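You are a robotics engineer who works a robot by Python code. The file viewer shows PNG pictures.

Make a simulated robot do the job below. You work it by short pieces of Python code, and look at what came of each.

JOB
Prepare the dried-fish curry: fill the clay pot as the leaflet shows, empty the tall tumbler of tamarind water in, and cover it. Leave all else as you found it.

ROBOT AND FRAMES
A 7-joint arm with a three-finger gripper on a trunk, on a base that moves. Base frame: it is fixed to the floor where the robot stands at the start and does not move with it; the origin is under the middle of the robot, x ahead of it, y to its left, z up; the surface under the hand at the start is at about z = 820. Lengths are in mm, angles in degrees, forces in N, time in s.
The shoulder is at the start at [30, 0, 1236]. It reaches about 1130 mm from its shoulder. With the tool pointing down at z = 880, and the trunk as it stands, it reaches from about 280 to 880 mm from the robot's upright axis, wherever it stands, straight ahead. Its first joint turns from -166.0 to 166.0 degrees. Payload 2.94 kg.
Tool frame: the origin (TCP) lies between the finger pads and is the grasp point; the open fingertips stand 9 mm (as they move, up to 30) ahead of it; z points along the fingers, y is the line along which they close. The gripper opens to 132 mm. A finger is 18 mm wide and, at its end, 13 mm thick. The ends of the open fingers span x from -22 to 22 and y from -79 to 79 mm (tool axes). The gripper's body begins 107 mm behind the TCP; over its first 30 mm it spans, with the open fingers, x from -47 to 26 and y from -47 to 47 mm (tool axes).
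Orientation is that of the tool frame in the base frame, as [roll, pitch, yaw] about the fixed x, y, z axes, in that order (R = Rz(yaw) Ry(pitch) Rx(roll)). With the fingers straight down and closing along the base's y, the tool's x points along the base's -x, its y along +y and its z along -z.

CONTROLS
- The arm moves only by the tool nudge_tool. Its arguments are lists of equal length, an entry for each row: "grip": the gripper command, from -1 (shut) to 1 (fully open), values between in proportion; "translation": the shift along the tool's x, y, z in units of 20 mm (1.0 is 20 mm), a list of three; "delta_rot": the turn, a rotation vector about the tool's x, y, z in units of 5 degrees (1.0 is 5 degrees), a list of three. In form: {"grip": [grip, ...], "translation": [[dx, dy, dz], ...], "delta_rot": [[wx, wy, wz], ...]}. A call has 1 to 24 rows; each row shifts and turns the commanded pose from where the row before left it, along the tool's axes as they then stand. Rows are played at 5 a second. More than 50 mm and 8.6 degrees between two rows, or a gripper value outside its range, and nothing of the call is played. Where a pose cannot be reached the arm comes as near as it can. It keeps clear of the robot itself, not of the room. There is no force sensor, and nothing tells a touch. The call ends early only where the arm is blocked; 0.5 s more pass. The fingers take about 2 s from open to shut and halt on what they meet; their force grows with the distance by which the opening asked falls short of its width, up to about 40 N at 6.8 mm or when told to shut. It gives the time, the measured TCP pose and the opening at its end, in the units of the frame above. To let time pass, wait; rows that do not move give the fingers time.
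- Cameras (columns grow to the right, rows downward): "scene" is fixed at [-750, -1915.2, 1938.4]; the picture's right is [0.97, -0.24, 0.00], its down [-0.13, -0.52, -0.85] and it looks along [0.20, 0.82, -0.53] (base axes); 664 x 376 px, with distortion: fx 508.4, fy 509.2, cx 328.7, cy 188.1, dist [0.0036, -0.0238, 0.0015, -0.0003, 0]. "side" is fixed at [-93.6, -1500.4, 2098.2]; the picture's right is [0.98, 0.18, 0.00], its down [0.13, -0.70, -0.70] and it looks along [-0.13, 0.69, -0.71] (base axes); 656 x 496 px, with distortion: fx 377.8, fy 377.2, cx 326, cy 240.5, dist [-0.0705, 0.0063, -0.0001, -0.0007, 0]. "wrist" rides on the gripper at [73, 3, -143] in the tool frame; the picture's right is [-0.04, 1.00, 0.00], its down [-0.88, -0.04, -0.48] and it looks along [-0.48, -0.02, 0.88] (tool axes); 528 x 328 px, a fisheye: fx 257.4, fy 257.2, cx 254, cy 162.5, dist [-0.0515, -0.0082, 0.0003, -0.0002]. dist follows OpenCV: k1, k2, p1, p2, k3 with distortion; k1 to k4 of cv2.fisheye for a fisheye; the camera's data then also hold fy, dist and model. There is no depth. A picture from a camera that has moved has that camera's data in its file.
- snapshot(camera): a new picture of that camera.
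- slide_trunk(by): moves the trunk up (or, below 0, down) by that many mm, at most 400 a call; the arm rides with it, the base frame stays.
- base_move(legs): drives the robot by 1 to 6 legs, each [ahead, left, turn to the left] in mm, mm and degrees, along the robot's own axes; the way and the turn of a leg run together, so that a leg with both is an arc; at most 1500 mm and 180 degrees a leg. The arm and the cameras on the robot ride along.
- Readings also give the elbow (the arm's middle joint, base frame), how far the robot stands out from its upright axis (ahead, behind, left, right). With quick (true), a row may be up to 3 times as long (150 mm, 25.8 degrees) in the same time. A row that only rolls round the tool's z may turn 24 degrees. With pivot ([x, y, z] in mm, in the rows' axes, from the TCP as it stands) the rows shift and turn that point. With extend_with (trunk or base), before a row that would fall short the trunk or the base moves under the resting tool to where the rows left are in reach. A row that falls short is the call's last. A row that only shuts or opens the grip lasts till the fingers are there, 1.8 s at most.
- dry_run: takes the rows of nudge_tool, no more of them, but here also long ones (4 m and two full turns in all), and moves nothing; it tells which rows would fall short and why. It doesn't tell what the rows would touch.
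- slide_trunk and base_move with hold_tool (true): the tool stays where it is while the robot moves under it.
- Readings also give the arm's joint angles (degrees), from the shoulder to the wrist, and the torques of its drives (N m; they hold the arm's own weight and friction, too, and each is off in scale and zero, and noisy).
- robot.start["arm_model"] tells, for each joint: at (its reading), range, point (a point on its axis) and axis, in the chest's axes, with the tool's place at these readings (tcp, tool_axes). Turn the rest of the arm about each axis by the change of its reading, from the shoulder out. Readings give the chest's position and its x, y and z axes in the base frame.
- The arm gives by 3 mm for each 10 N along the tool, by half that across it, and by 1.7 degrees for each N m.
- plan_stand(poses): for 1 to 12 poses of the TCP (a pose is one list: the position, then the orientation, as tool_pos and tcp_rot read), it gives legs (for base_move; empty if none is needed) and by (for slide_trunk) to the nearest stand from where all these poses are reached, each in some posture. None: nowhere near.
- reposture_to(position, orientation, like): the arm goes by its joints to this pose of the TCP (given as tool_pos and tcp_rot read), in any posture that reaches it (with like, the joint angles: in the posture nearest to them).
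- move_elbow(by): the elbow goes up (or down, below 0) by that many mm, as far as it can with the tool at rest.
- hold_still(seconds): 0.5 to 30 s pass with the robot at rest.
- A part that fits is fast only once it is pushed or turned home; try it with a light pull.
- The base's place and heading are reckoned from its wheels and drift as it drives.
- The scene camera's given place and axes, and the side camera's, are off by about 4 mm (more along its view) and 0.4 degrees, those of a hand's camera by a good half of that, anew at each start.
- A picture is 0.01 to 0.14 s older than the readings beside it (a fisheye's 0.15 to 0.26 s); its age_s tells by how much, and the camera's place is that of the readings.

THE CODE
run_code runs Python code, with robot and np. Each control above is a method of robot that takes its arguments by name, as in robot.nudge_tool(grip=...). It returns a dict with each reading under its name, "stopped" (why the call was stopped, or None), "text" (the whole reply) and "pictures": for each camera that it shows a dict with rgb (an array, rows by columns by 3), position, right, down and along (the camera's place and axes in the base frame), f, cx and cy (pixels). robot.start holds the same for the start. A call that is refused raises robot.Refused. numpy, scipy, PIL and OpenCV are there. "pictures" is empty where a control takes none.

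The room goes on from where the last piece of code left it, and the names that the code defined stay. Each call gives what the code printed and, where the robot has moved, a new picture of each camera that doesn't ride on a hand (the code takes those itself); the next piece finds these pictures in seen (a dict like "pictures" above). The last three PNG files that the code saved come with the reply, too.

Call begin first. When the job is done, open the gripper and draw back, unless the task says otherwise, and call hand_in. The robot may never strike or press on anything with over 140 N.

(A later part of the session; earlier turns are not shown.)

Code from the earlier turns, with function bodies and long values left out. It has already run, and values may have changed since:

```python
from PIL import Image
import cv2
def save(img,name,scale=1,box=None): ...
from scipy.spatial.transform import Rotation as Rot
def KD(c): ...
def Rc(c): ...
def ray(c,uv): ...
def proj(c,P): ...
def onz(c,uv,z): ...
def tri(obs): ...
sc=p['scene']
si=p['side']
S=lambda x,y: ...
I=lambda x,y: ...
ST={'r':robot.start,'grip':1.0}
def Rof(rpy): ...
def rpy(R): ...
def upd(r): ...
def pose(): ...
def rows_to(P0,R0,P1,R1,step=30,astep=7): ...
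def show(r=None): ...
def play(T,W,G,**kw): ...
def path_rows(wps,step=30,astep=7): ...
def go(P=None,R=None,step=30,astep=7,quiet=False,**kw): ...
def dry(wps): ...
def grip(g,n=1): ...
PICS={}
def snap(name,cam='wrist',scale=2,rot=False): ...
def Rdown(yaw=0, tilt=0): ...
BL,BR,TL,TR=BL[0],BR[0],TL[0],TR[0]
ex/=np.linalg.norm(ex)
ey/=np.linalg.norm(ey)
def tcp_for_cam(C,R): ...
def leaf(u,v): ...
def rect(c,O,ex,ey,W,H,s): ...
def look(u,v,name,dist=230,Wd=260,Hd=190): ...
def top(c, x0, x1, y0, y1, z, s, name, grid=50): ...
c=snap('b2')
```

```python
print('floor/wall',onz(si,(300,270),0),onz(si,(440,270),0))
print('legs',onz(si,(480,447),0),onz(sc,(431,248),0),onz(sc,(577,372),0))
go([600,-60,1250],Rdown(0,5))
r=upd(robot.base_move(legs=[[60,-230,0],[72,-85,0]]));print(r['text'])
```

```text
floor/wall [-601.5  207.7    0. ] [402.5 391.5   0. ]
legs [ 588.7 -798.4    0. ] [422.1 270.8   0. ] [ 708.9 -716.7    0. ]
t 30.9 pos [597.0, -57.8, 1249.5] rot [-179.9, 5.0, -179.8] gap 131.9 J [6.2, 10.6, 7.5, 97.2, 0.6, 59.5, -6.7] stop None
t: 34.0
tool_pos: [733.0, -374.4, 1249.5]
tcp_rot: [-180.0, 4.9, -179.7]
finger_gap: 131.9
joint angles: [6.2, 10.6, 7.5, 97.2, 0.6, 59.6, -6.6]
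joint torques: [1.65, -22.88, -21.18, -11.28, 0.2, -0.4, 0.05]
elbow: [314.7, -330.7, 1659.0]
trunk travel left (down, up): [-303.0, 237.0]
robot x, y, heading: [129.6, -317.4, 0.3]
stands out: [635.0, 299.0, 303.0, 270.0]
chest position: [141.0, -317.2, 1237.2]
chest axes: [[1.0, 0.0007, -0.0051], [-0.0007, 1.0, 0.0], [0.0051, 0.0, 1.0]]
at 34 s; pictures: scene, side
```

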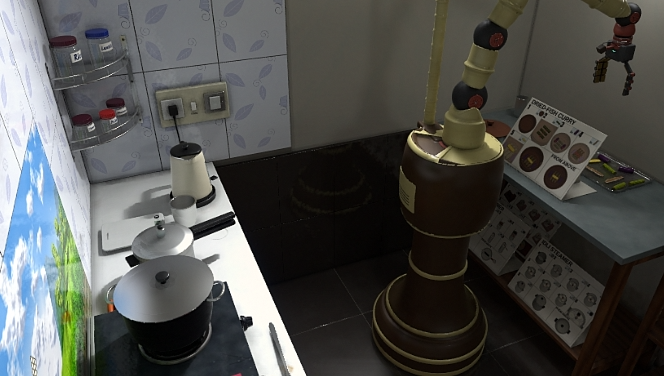

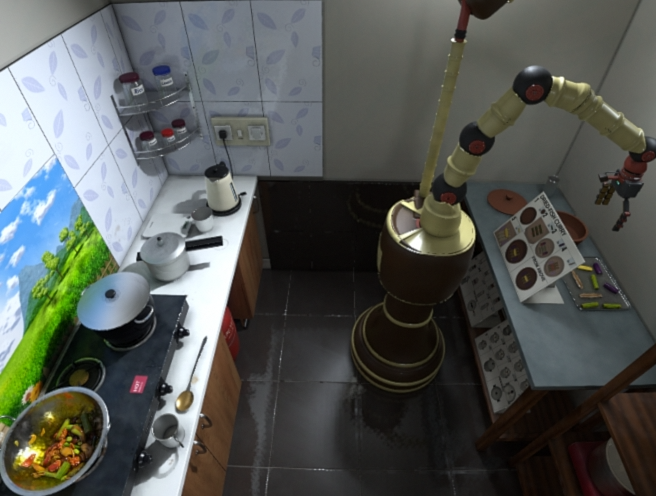

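```python
AM=robot.start['arm_model']
def fk(J,chest=None,axes=None):
    r=ST['r']
    chest=np.array(r['chest position'] if chest is None else chest,float); A=np.array(r['chest axes'] if axes is None else axes,float).T
    R=np.eye(3);t=np.zeros(3);pts=[]
    for j in range(7):
        p0=np.array(AM['point'][j]);ax=np.array(AM['axis'][j]);ax=ax/np.linalg.norm(ax)
        pts.append(R@p0+t)
        Rj=Rot.from_rotvec(ax*np.radians(J[j]-AM['at'][j])).as_matrix()
        t=t+R@(p0-Rj@p0);R=R@Rj
    pts.append(R@np.array(AM['tcp'])+t)
    return np.array(pts)@A.T+chest, A@R@np.array(AM['tool_axes']).T
pts,Rt=fk(ST['r']['joint angles']);print(pts,rpy(Rt))
go([760,-330,1200],Rdown(8,0))
ims=[]
for g in [0.0,-0.4,-0.7,-1]:
    grip(g,2); robot.hold_still(seconds=0.5)
    c=robot.snapshot(camera='wrist')['pictures']['wrist'];PICS['g%g'%g]=c;c['tool']=pose();c['gap']=ST['r']['finger_gap']
    ims.append(c['rgb'])
    c=robot.snapshot(camera='side')['pictures']['side'];PICS['gs%g'%g]=c
    c=robot.snapshot(camera='scene')['pictures']['scene'];PICS['gc%g'%g]=c
save(np.vstack([np.hstack(ims[:2]),np.hstack(ims[2:])]),'g.png',1.5)
u,v=proj(sc,pose()[0]).astype(int)
save(np.hstack([PICS['gc%g'%g]['rgb'][max(0,v-60):v+25,u-30:u+30] for g in [0.0,-0.4,-0.7,-1]]),'gc.png',6)
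```

```text
[[ 166.2 -318.  1060.3]
 [ 166.4 -318.1 1238.3]
 [ 207.6 -322.6 1458. ]
 [ 316.3 -334.5 1657.4]
 [ 452.6 -349.2 1638.3]
 [ 704.8 -376.4 1518. ]
 [ 710.9 -376.3 1448.3]
 [ 728.4 -376.3 1251. ]] [-180.     5.  -179.8]
t 35.7 pos [760.7, -329.7, 1198.2] rot [179.9, -0.2, -171.9] gap 131.9 J [1.5, 18.4, 8.5, 91.8, 0.1, 61.2, -9.6] stop None
t 38.1 pos [760.5, -330.3, 1199.3] rot [-179.7, 0.2, -171.9] gap 65.4 J [1.4, 18.1, 8.6, 92.1, -0.2, 60.7, -9.3] stop None
t 39.8 pos [760.5, -329.5, 1198.8] rot [-179.7, 0.2, -171.9] gap 39.7 J [1.3, 18.1, 8.6, 92.1, -0.3, 60.8, -9.2] stop None
t 41.5 pos [760.6, -329.2, 1199.1] rot [-179.7, 0.1, -171.9] gap 19.6 J [1.3, 18.2, 8.6, 92.0, -0.3, 60.9, -9.2] stop None
t 43.2 pos [760.4, -330.9, 1199.5] rot [180.0, 0.1, -171.9] gap 0.0 J [1.6, 18.1, 8.6, 92.0, 0.2, 60.9, -9.7] stop None
at 44 s; pictures: scene, side, g.png, gc.png
```

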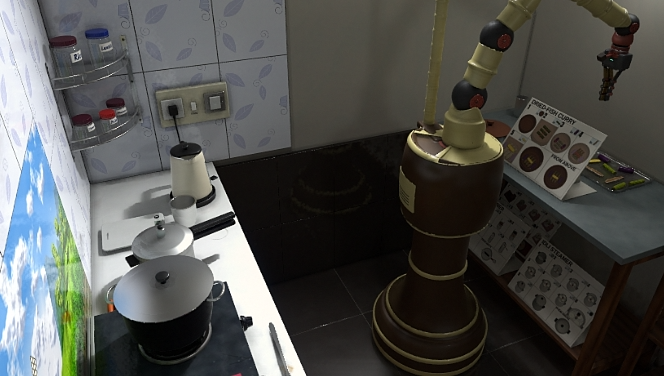

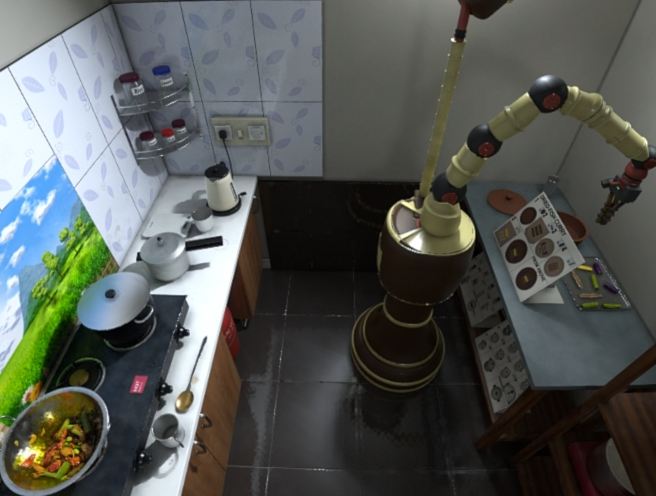

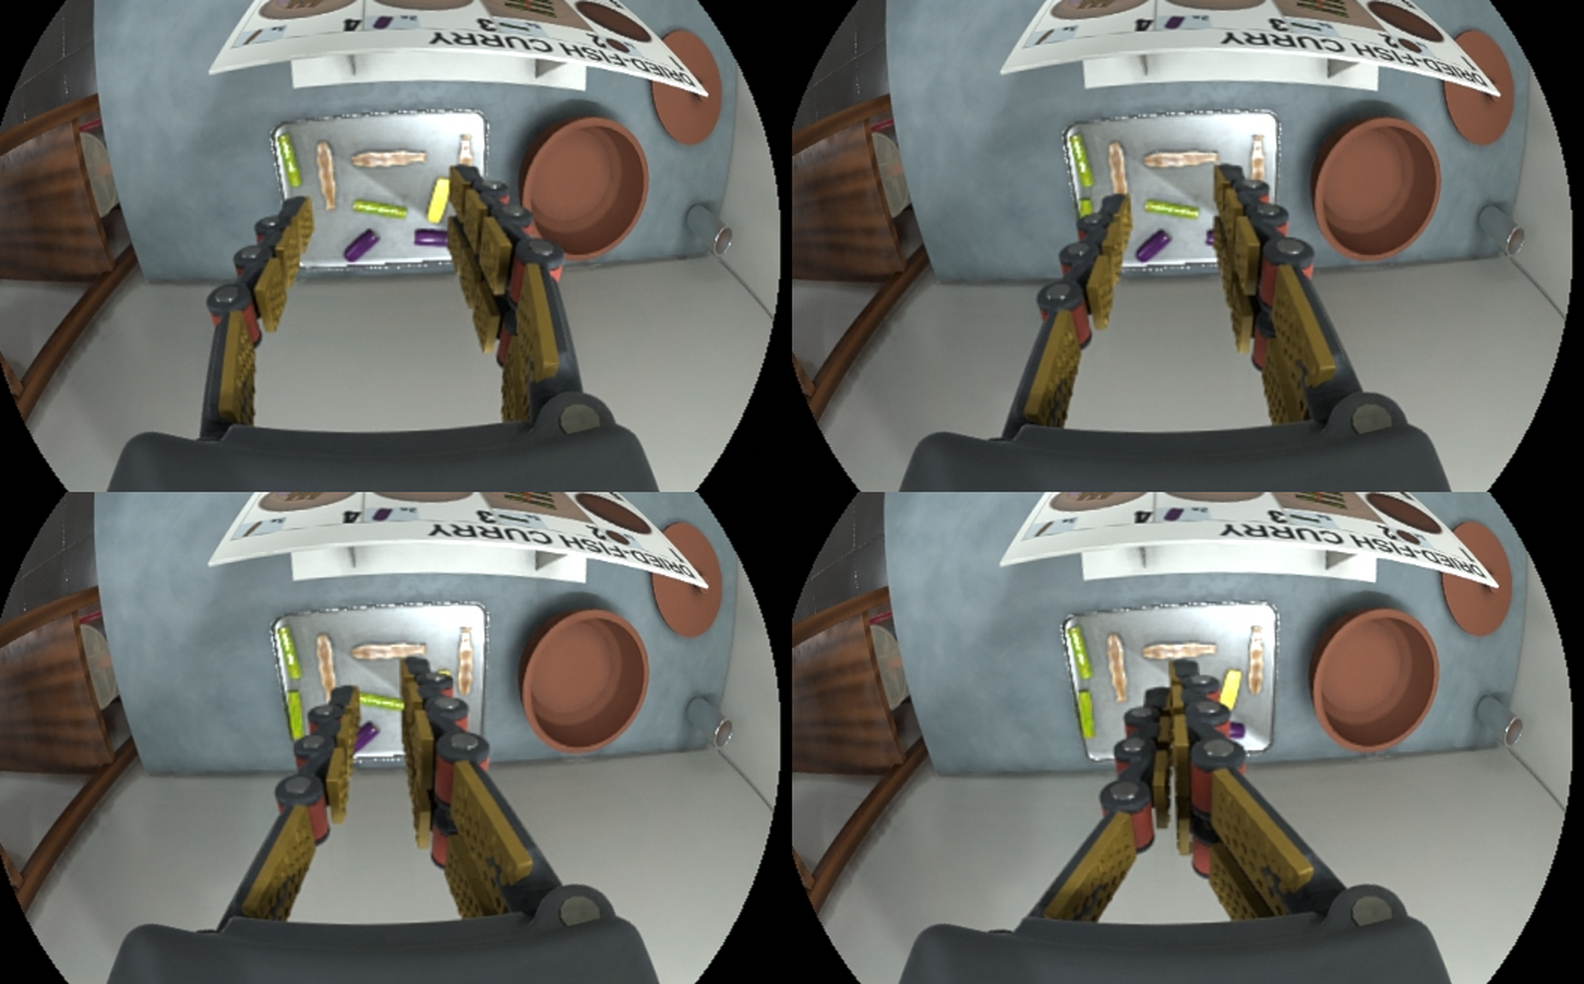

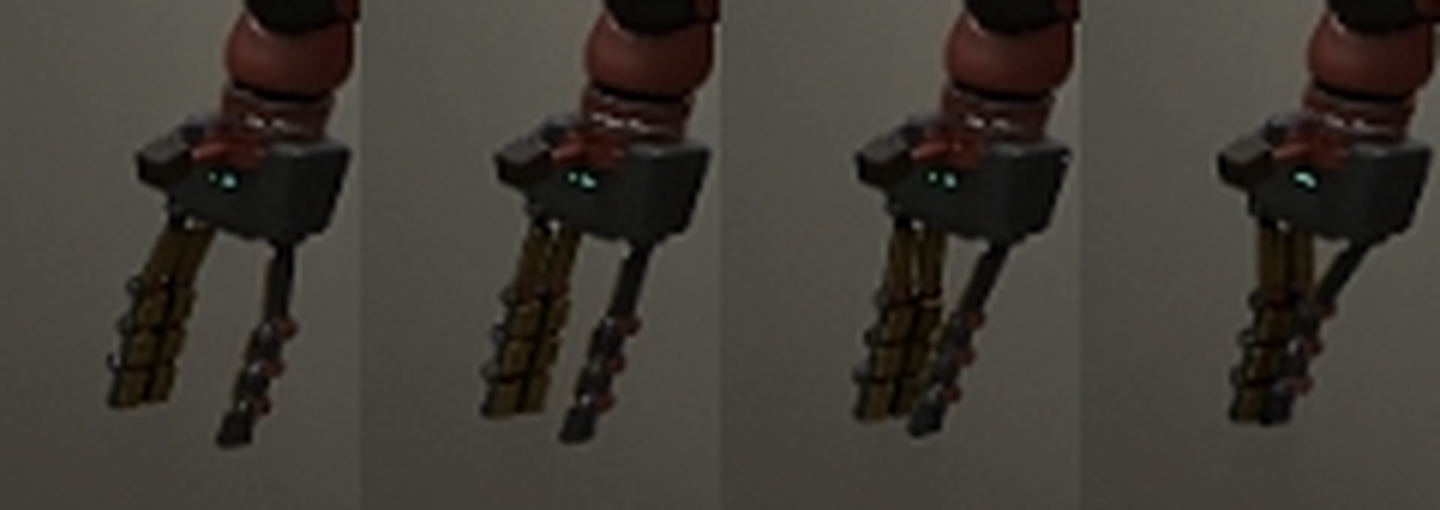

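```python
def toolcam(c):
    P,R=c['tool'];d=dict(c)
    d['position']=R.T@(c['position']-P)
    for k in ['right','down','along']: d[k]=R.T@c[k]
    return d
ims=[]
for g in [0.0,-0.4,-0.7,-1]:
    c=PICS['g%g'%g];t=toolcam(c);s=4;box=(170,95,350,175)
    im=np.array(Image.fromarray(c['rgb']).crop(box).resize((180*s,80*s),Image.BICUBIC))
    for (x,y) in [(22,c['gap']/2),(9,-c['gap']/2),(-4,c['gap']/2)]:
        for z in [10,20,30,40]:
            uv=(proj(t,[x,y,z])+0.5-box[:2])*s
            cv2.circle(im,tuple(uv.astype(int).tolist()),2,(255,0,0) if z!=30 else (0,255,255),-1)
    ims.append(im)
print(t['position'],t['along'])
save(np.vstack([np.hstack(ims[:2]),np.hstack(ims[2:])]),'g.png',1)
```

```text
[  72.9    2.8 -142.5] [-0.5 -0.   0.9]
at 44 s; pictures: g.png
```

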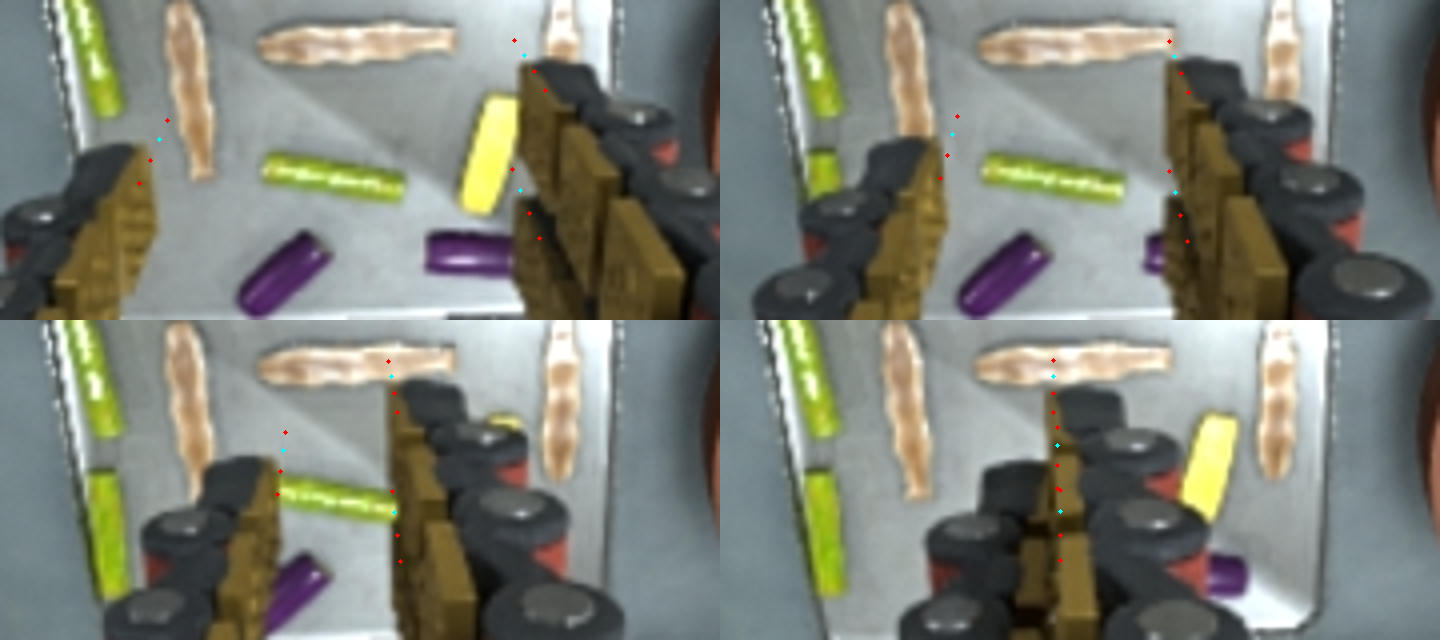

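```python
def tipz(gap): return 30-(50.5-np.sqrt(50.5**2-(gap/2-25)**2))
TH=8.3
def W(u,v,z):
    a=np.radians(TH);return np.array([u*np.cos(a)-v*np.sin(a),u*np.sin(a)+v*np.cos(a),z])
def UV(P):
    a=np.radians(TH);P=np.array(P,float);return np.stack([P[...,0]*np.cos(a)+P[...,1]*np.sin(a),-P[...,0]*np.sin(a)+P[...,1]*np.cos(a),P[...,2]],-1)
EU=W(1,0,0);EV=W(0,1,0)
def RT(yaw=0,tilt=0): return Rdown(TH+yaw,tilt)
def topu(c,u0,u1,v0,v1,z,s,name=None,grid=20,lab=40):
    im=rect(c,W(u1,v1,z),-EV,-EU,v1-v0,u1-u0,s).copy()
    if grid:
        for x in np.arange(np.ceil(u0/grid)*grid,u1,grid):
            v=int(round((u1-x)*s))
            if x%lab==0: cv2.putText(im,str(int(x)),(2,v+4),0,0.42,(255,0,0),1)
            for y in np.arange(np.ceil(v0/grid)*grid,v1,grid):
                cv2.drawMarker(im,(int(round((v1-y)*s)),v),(0,160,255),0,5,1)
        for y in np.arange(np.ceil(v0/lab)*lab,v1,lab):
            u=int((v1-y)*s); cv2.putText(im,str(int(y)),(u-18,12),0,0.42,(255,0,0),1)
    if name: Image.fromarray(im).save(name+'.png')
    return im
def shot(name,wait=0.5):
    if wait: upd(robot.hold_still(seconds=wait))
    c=robot.snapshot(camera='wrist')['pictures']['wrist'];PICS[name]=c;c['tool']=pose();c['gap']=ST['r']['finger_gap'];return c
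def clear():
    pts,_=fk(ST['r']['joint angles']);q=UV(pts);best=1e9
    for a,b in zip(q[1:-1],q[2:]):
        for s in np.linspace(0,1,20):
            x=a+(b-a)*s; dv=max(0,x[1]+130,-555-x[1]); best=min(best,np.sqrt((x[0]-623)**2+(x[2]-1081)**2+dv**2))
    return round(best)
print(UV(TL),UV(TR))
grip(1)
c=shot('c0')
topu(c,560,1020,-680,320,822,1.3,'t0',grid=50,lab=50)
dry([(W(850,-450,1030),RT(0,0))])
```

```text
[ 622.8 -133.  1080.8] [ 623.4 -552.3 1081. ]
t 46.0 pos [760.1, -330.3, 1198.2] rot [-179.6, 0.2, -171.8] gap 131.4 J [1.3, 18.0, 8.7, 92.1, -0.3, 60.7, -9.2] stop None
every row is in reach
at 46 s; pictures: scene, side, t0.png
```

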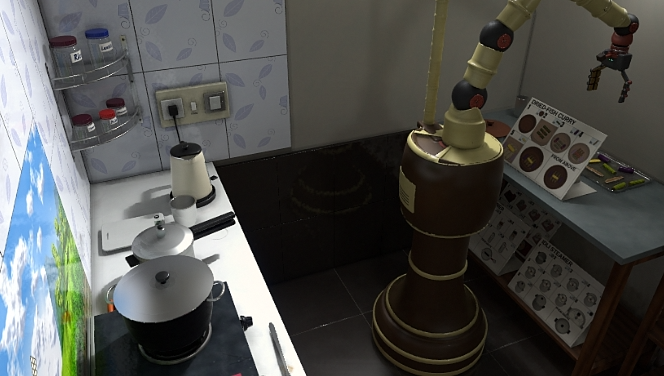

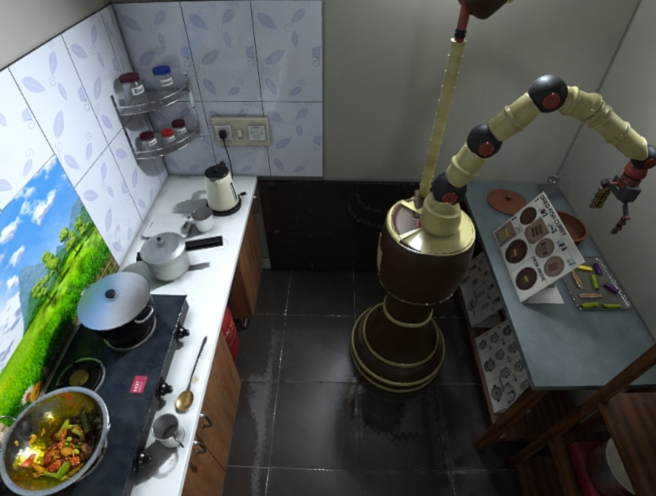

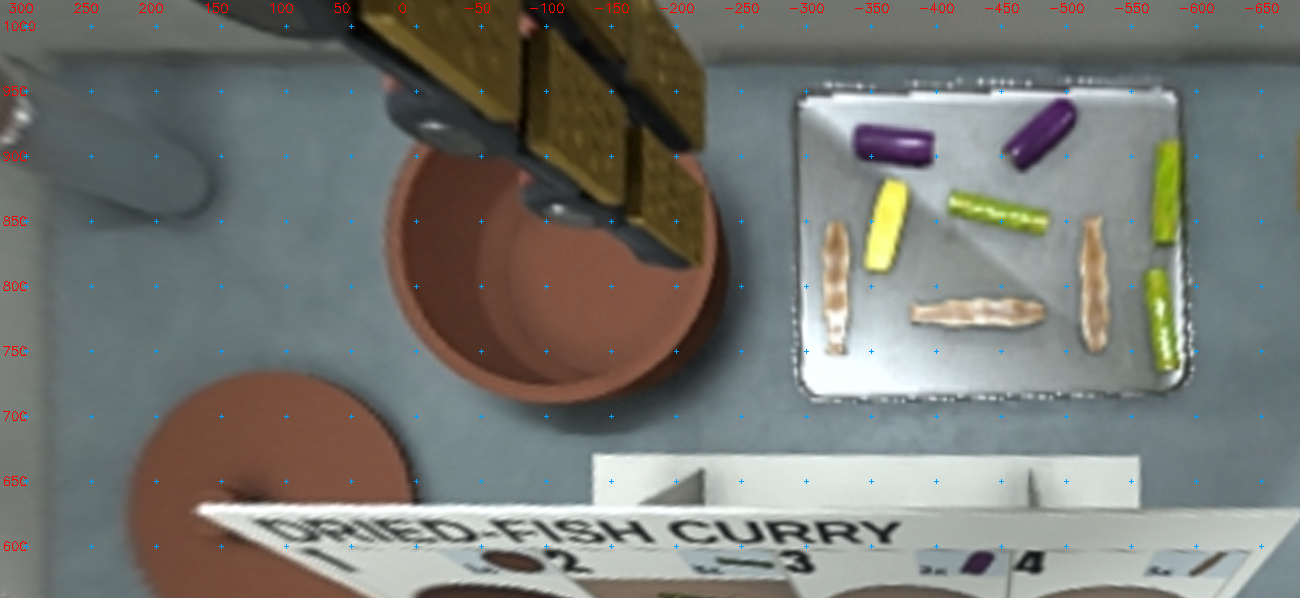

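```python
go(W(830,-450,980),RT(0,0));print(clear())
c=shot('c1');save(c['rgb'],'c1.png',2)
go(W(840,-510,960),RT(-80,0));print(clear())
c=shot('c2');save(c['rgb'],'c2.png',2)
go(W(840,-420,960),RT(80,0));print(clear())
c=shot('c3');save(c['rgb'],'c3.png',2)
```

```text
t 48.9 pos [883.0, -324.8, 981.9] rot [179.9, -0.2, -172.0] gap 131.4 J [0.8, 45.0, 12.1, 72.3, 0.1, 50.4, -8.8] stop None
201
t 52.8 pos [904.3, -383.5, 959.8] rot [-179.8, -0.2, 108.4] gap 131.4 J [5.3, 49.5, 11.7, 66.8, 0.2, 51.8, 66.2] stop None
214
t 59.0 pos [892.9, -294.7, 959.7] rot [-179.9, -0.2, -91.8] gap 131.4 J [-1.7, 46.3, 14.5, 69.0, -0.2, 49.7, -86.3] stop None
214
at 60 s; pictures: scene, side, c1.png, c2.png, c3.png
```

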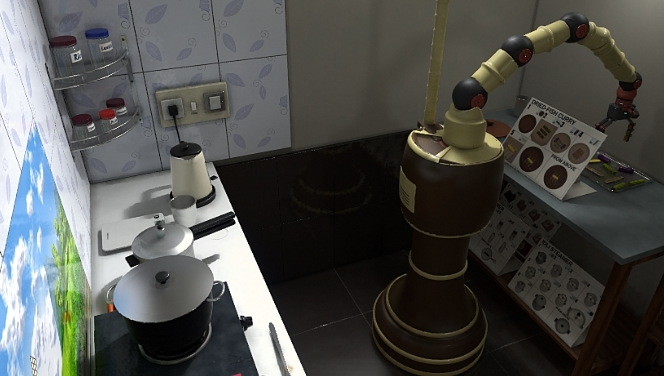

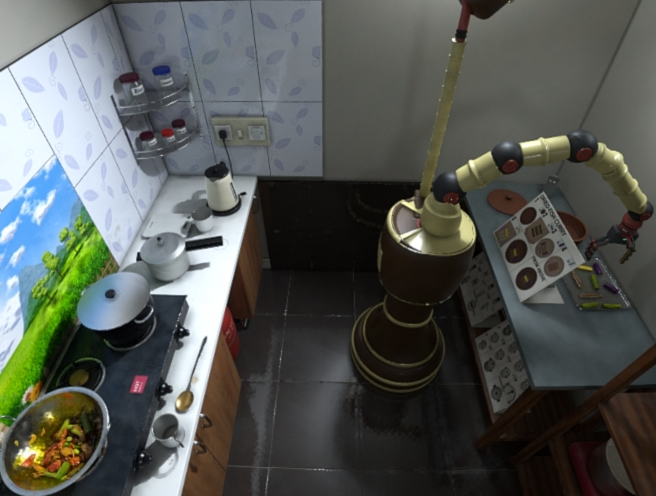

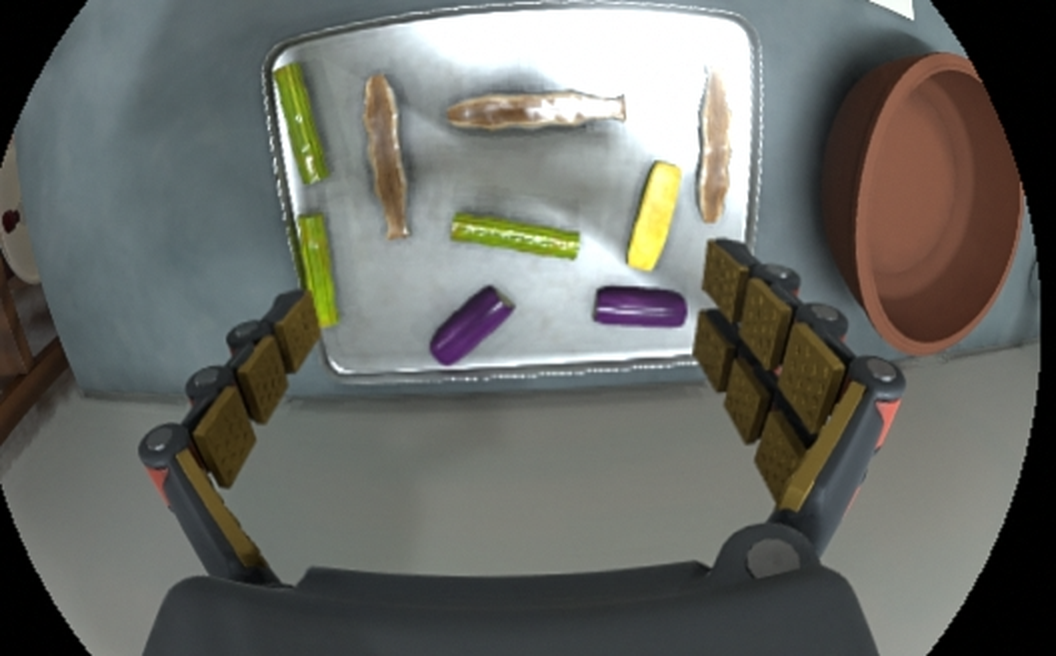

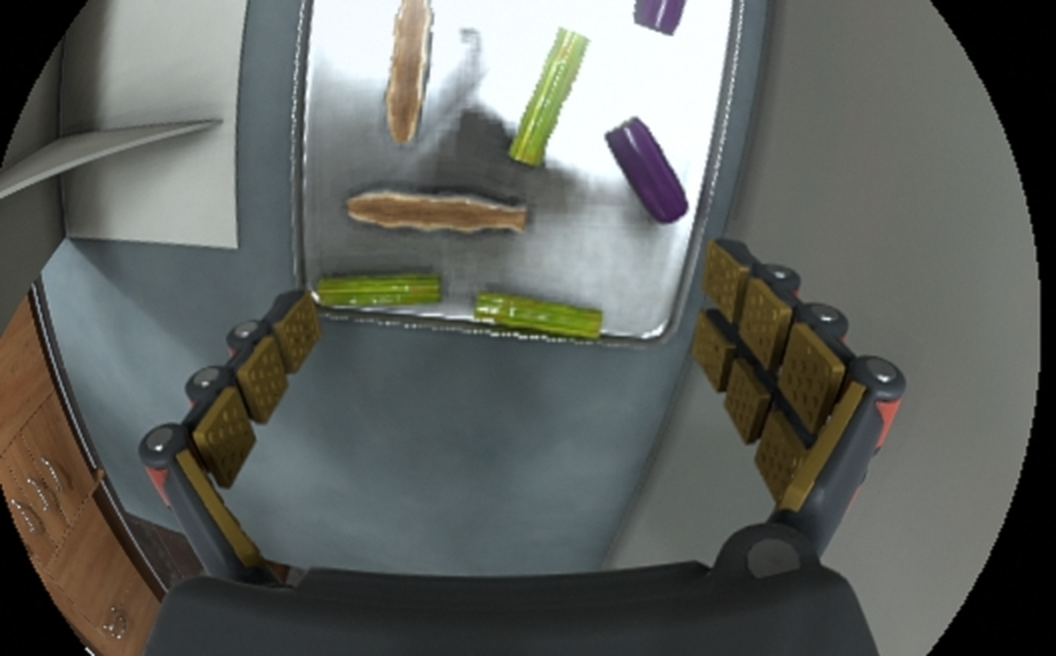

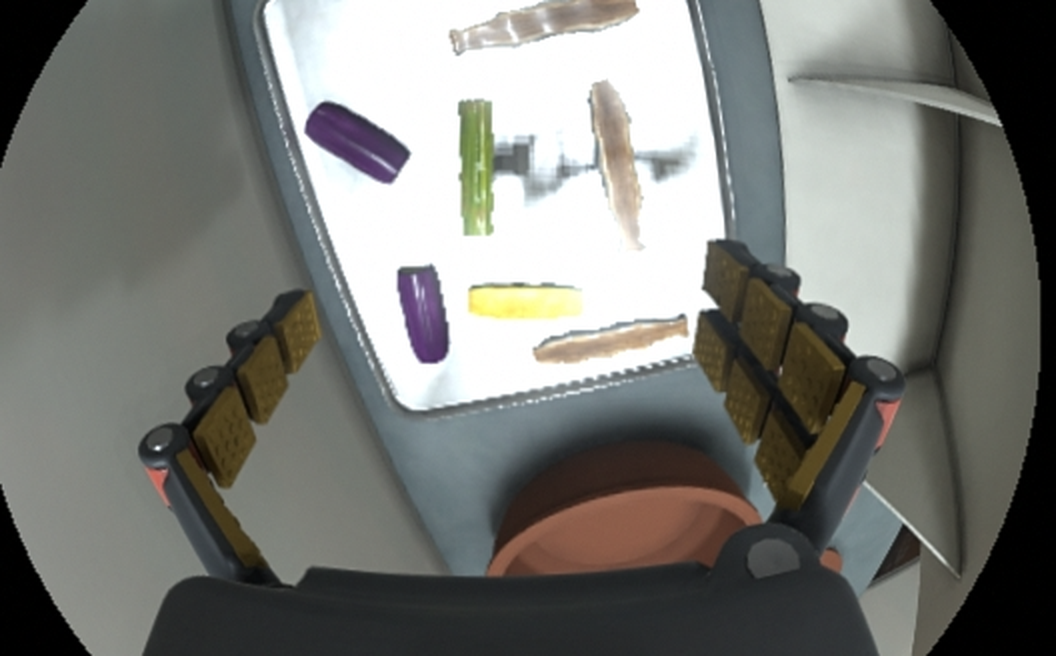

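```python
go(W(840,-420,1030),RT(80,0))
go(W(820,-170,1020),RT(80,0));print(clear())
c=shot('p1');save(c['rgb'],'p1.png',2)
go(W(810,-155,1020),RT(0,0));print(clear())
c=shot('p2');save(c['rgb'],'p2.png',2)
go(W(820,-150,1020),RT(-80,0));print(clear())
c=shot('p3');save(c['rgb'],'p3.png',2)
```

```text
t 60.9 pos [892.1, -294.2, 1030.6] rot [-179.9, 0.3, -91.7] gap 131.4 J [-1.5, 41.6, 12.8, 70.0, 0.4, 55.0, -86.8] stop None
t 63.2 pos [836.9, -49.6, 1019.6] rot [-179.7, -0.2, -91.9] gap 131.4 J [-21.6, 41.2, 14.2, 70.2, -0.3, 53.8, -66.3] stop None
195
t 66.5 pos [823.4, -37.5, 1018.9] rot [-179.8, -0.3, -171.7] gap 131.4 J [-22.8, 40.6, 15.3, 70.8, -0.1, 53.2, 14.5] stop None
183
t 69.7 pos [833.8, -30.4, 1019.4] rot [-179.7, 0.1, 108.1] gap 131.4 J [-23.1, 42.0, 15.1, 68.3, 0.0, 54.4, 95.1] stop None
193
at 70 s; pictures: scene, side, p1.png, p2.png, p3.png
```

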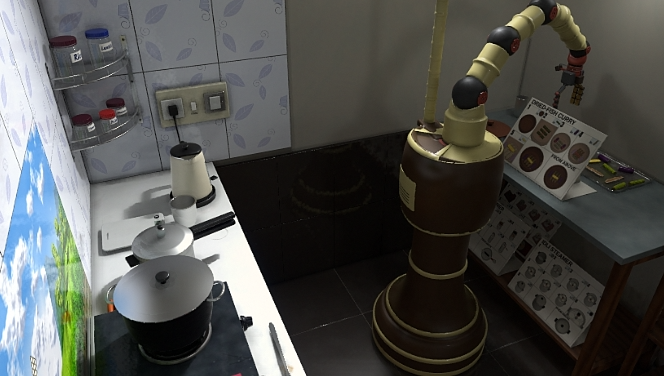

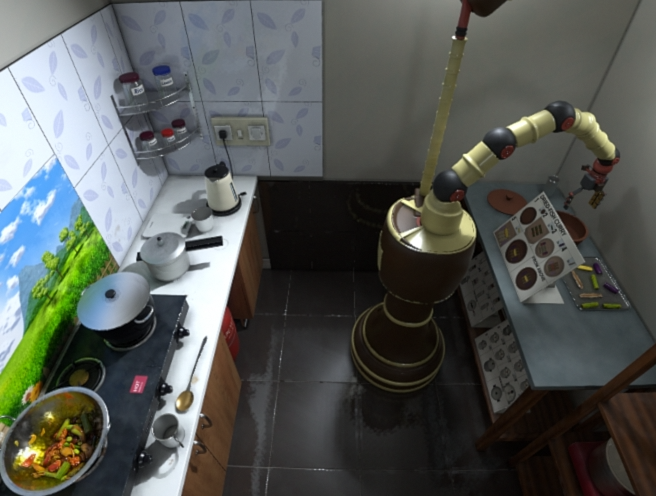

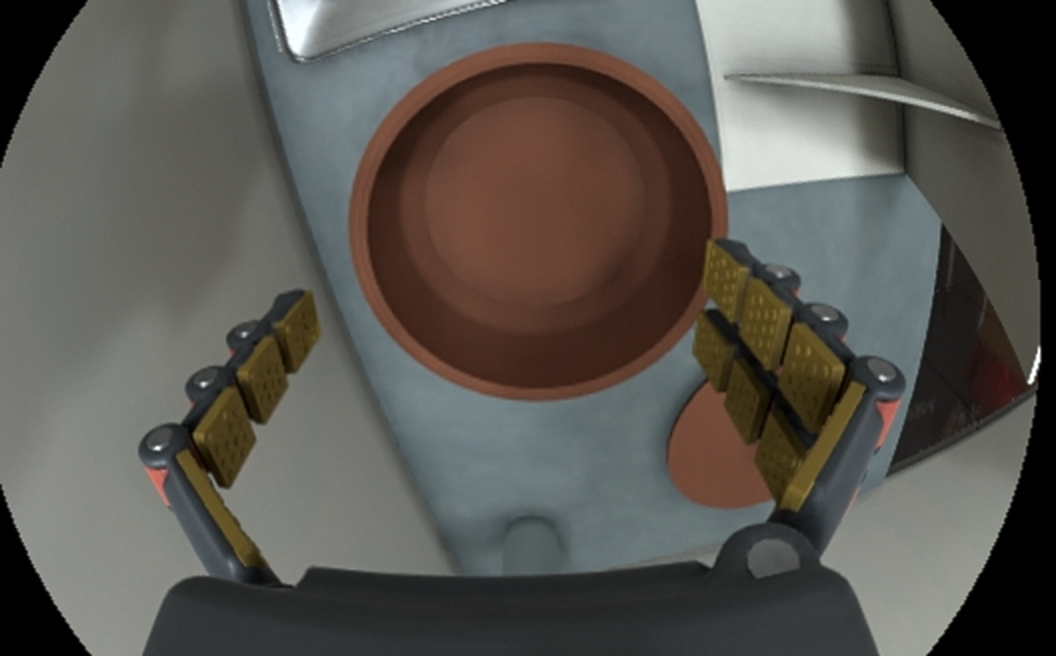

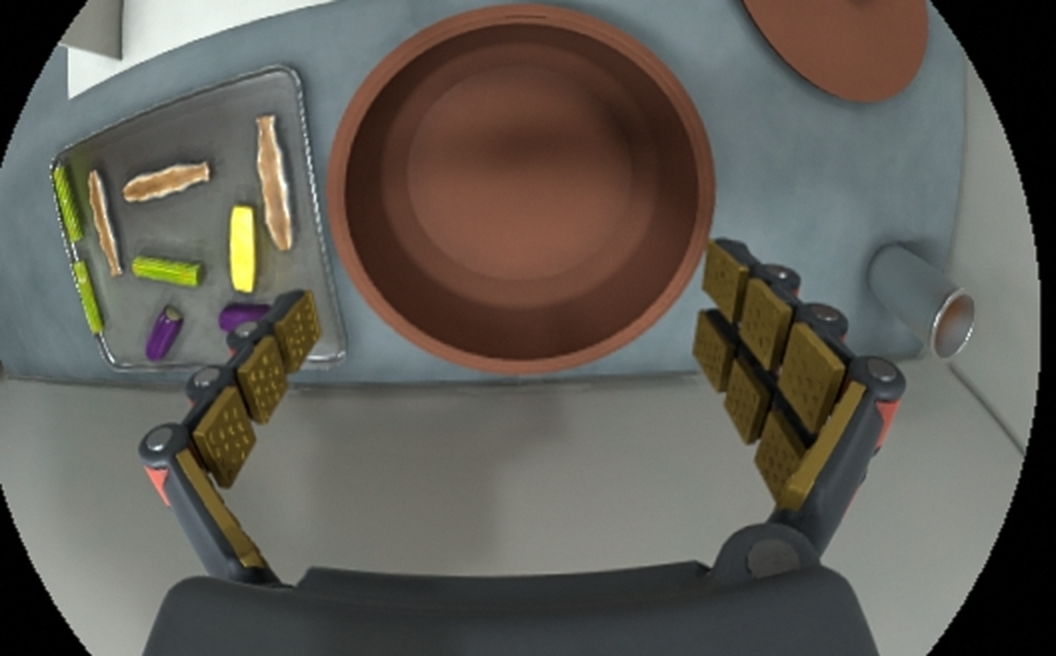

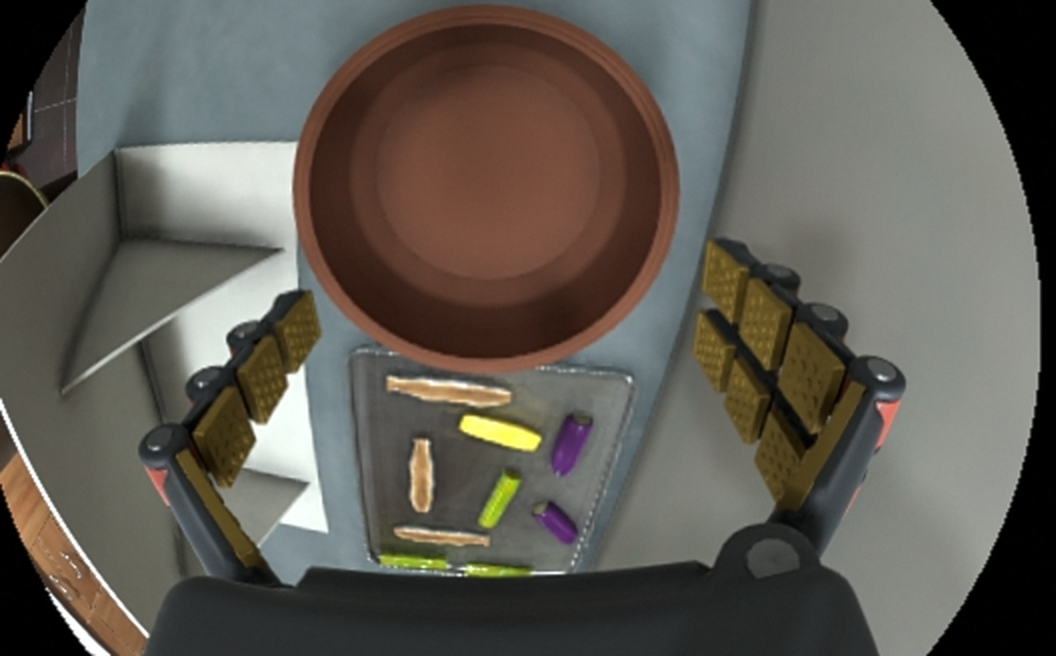

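```python
from scipy.optimize import least_squares
from scipy.ndimage import map_coordinates, gaussian_filter
CAL=np.zeros(6)
def cal(c,x=None):
    x=CAL if x is None else x
    R=Rc(c); d=dict(c)
    d['position']=c['position']+R.T@x[:3]
    R2=Rot.from_rotvec(np.radians(x[3:])).as_matrix()@R
    d['right'],d['down'],d['along']=R2
    return d
def circ(cx,cy,z,r,n=72):
    a=np.linspace(0,2*np.pi,n,endpoint=False);return np.c_[cx+r*np.cos(a),cy+r*np.sin(a),np.full(n,z)]
def edges(c,par,chan,sign,rng=6,n=72,thr=1.0):
    cx,cy,z,r=par;out=[];rs=np.arange(-rng,rng+.01,.25)
    prof=[]
    for dr in rs:
        uv=proj(cal(c),circ(cx,cy,z,r+dr,n));prof.append(map_coordinates(chan,[uv[:,1],uv[:,0]],order=1,mode='nearest'))
    g=sign*np.gradient(gaussian_filter(np.array(prof),(3,0)),axis=0)*4
    for i in range(n):
        k=g[:,i].argmax()
        if 1<k<len(rs)-2 and g[k,i]>thr:
            uv=proj(cal(c),circ(cx,cy,z,r+rs[k],n)[i])
            if 1<uv[1]<326: out.append(uv)
    return np.array(out)
def fitc(obs,x0):
    def f(x):
        return np.concatenate([np.hypot(*(onz(cal(c),e,x[2])[:,:2]-x[:2]).T)-x[3] for c,e in obs])
    s=least_squares(f,x0,loss='soft_l1',f_scale=0.5);return s.x,np.median(np.abs(s.fun))
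h=lambda L:np.array(L,float)/2-0.25
rim0=fitc([(PICS['p1'],h([(349,228),(540,42),(727,215),(540,401)])),(PICS['p2'],h([(328,190),(520,4),(715,190),(520,375)])),(PICS['p3'],h([(293,190),(485,5),(679,190),(485,372)]))],[820,-35,900,108]);print(rim0)
fl0=fitc([(PICS['p1'],h([(427,200),(535,96),(642,200),(535,305)])),(PICS['p2'],h([(408,172),(520,66),(632,172),(520,281)])),(PICS['p3'],h([(378,172),(488,64),(599,172),(488,279)]))],[820,-35,826,75]);print(fl0)
rimobs=[];flobs=[]
for n in ['p1','p2','p3']:
    c=PICS[n];a=c['rgb'].astype(float)
    rimobs.append((c,edges(c,rim0[0],a[...,0]-a[...,2],-1,thr=5)))
    flobs.append((c,edges(c,fl0[0],a.sum(2),-1,rng=4,thr=2)))
print(fitc(rimobs,rim0[0]),fitc(flobs,fl0[0]),[len(e) for c,e in rimobs+flobs])
F={
'F1head':{'c1':(376,75),'c2':(349,207),'c3':(638,8),'p2':(93,171),'p3':(395,533)},
'F1tail':{'c1':(398,238),'c2':(526,218),'c3':(452,43),'p2':(117,274),'p3':(490,541)},
'F2head':{'c1':(448,115),'c2':(403,143),'c3':(600,81),'p2':(124,192),'p3':(423,512)},
'F2tail':{'c1':(625,107),'c3':(634,249),'p2':(208,171),'p3':(421,439)},
'F3head':{'c1':(711,222),'c3':(534,355),'p2':(284,250),'p3':(511,398)},
'F3tail':{'c3':(687,324),'p2':(265,116),'p3':(387,383)},
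'G1a':{'c1':(453,226),'c2':(526,161),'c3':(476,100),'p2':(135,267),'p3':(487,526)},
'G1b':{'c1':(579,245),'c2':(574,32),'c3':(478,234),'p2':(199,275),'p3':(514,474)},
'G2a':{'c1':(287,67),'c2':(318,293),'p2':(60,168)},
'G2b':{'c1':(316,180),'c2':(439,288),'p2':(76,238)},
'G3a':{'c1':(311,216),'c2':(477,306),'p2':(80,264)},
'G3b':{'c1':(327,324),'c2':(601,324),'p2':(97,332)},
'foot1':{'c1':(913,20),'p2':(333,1)},
'footR':{'c2':(237,248),'p2':(69,98),'p3':(328,533)},
'footL0':{'p1':(905,174),'p3':(117,150)},
'brace':{'c2':(222,122),'c3':(789,78),'p3':(309,483)},
'braceL':{'p1':(724,76),'p3':(284,250)},
}
del F['foot1']
names=list(F)
P0=np.array([tri([(PICS[k],h(v)) for k,v in F[n].items()])[0] for n in names])
def f(x):
    cc={k:cal(PICS[k],x[:6]) for k in ['c1','c2','c3','p1','p2','p3']}
    r=[x[:3]/1.5,x[3:6]/0.2]
    for (c,e),k in zip(rimobs,['p1','p2','p3']): r.append((np.hypot(*(onz(cc[k],e,x[8])[:,:2]-x[6:8]).T)-x[9])/1.5)
    P=x[10:].reshape(-1,3)
    for n,q in zip(names,P):
        for k,v in F[n].items(): r.append((proj(cc[k],q)-h(v))/0.8)
    return np.concatenate(r)
s=least_squares(f,np.r_[np.zeros(6),rim0[0],P0.ravel()],loss='soft_l1')
np.set_printoptions(precision=2,suppress=True)
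print(s.x[:10],np.sqrt(np.mean(s.fun**2)))
CAL=s.x[:6].copy()
for n in names:
    P,e=tri([(cal(PICS[k]),h(v)) for k,v in F[n].items()]);print(n,UV(P),e)
print(fitc(rimobs,rim0[0]),fitc(flobs,fl0[0]))
```

```text
(array([820.1, -30.7, 900.3, 106.6]), np.float64(0.35049325418638233))
(array([819.6, -30.6, 827.1,  74.7]), np.float64(0.3813051997495691))
(array([819.7, -31.2, 899.2, 107.4]), np.float64(0.6630422780056051)) (array([819.8, -31.4, 828.1,  74.6]), np.float64(0.704159282113153)) [68, 71, 72, 70, 71, 72]
[  0.33   0.62  -0.08  -0.15  -0.11   0.35 819.56 -30.99 898.09 107.74] 0.6817157672469166
F1head [ 750.68 -520.12  829.95] [1.2, 0.9, 1.3, 0.9, 0.9]
F1tail [ 851.66 -516.86  828.08] [0.7, 0.5, 0.5, 0.7, 0.7]
F2head [ 779.19 -480.97  827.77] [1.0, 0.9, 1.3, 1.2, 1.0]
F2tail [ 776.48 -380.25  828.83] [0.8, 0.5, 0.2, 0.2]
F3head [ 846.73 -323.06  829.78] [0.9, 0.6, 0.5, 0.6]
F3tail [ 746.12 -324.06  828.64] [1.0, 1.1, 0.5]
G1a [ 845.57 -482.57  834.16] [1.5, 1.4, 0.8, 0.8, 0.7]
G1b [ 861.17 -408.32  830.92] [1.1, 0.2, 1.3, 1.2, 0.7]
G2a [ 733.17 -577.04  828.97] [0.6, 1.4, 0.4]
G2b [ 807.4  -563.71  833.  ] [0.4, 0.6, 0.6]
G3a [ 832.05 -572.58  829.82] [0.9, 0.9, 0.8]
G3b [ 906.03 -573.49  833.61] [0.6, 0.5, 0.2]
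footR [ 669.66 -556.77  821.42] [0.2, 0.5, 0.6]
footL0 [ 491.57 -137.72  833.52] [0.4, 0.4]
brace [ 659.66 -472.57  822.61] [0.3, 0.2, 0.1]
braceL [ 660.95 -219.78  825.59] [0.2, 0.2]
(array([819.73, -31.02, 898.41, 107.68]), np.float64(0.7068667809025726)) (array([819.76, -31.3 , 826.72,  74.88]), np.float64(0.6460540351490351))
at 70 s; pictures: none, as the robot has not moved
```

```python
POT=np.array([819.7,-31.1,827.]);print(UV(POT))
topu(cal(PICS['c1']),705,965,-610,-280,831,4,'t1');
topu(cal(PICS['c2']),705,965,-610,-380,831,4,'t2');
c=PICS['L4'];im=rect(c,leaf(0.8,0.24)-ex*60+ey*58,ex,-ey,120,120,9)
save(im,'L4z.png')
```

```text
[ 806.62 -149.1   827.  ]
at 70 s; pictures: t1.png, t2.png, L4z.png
```

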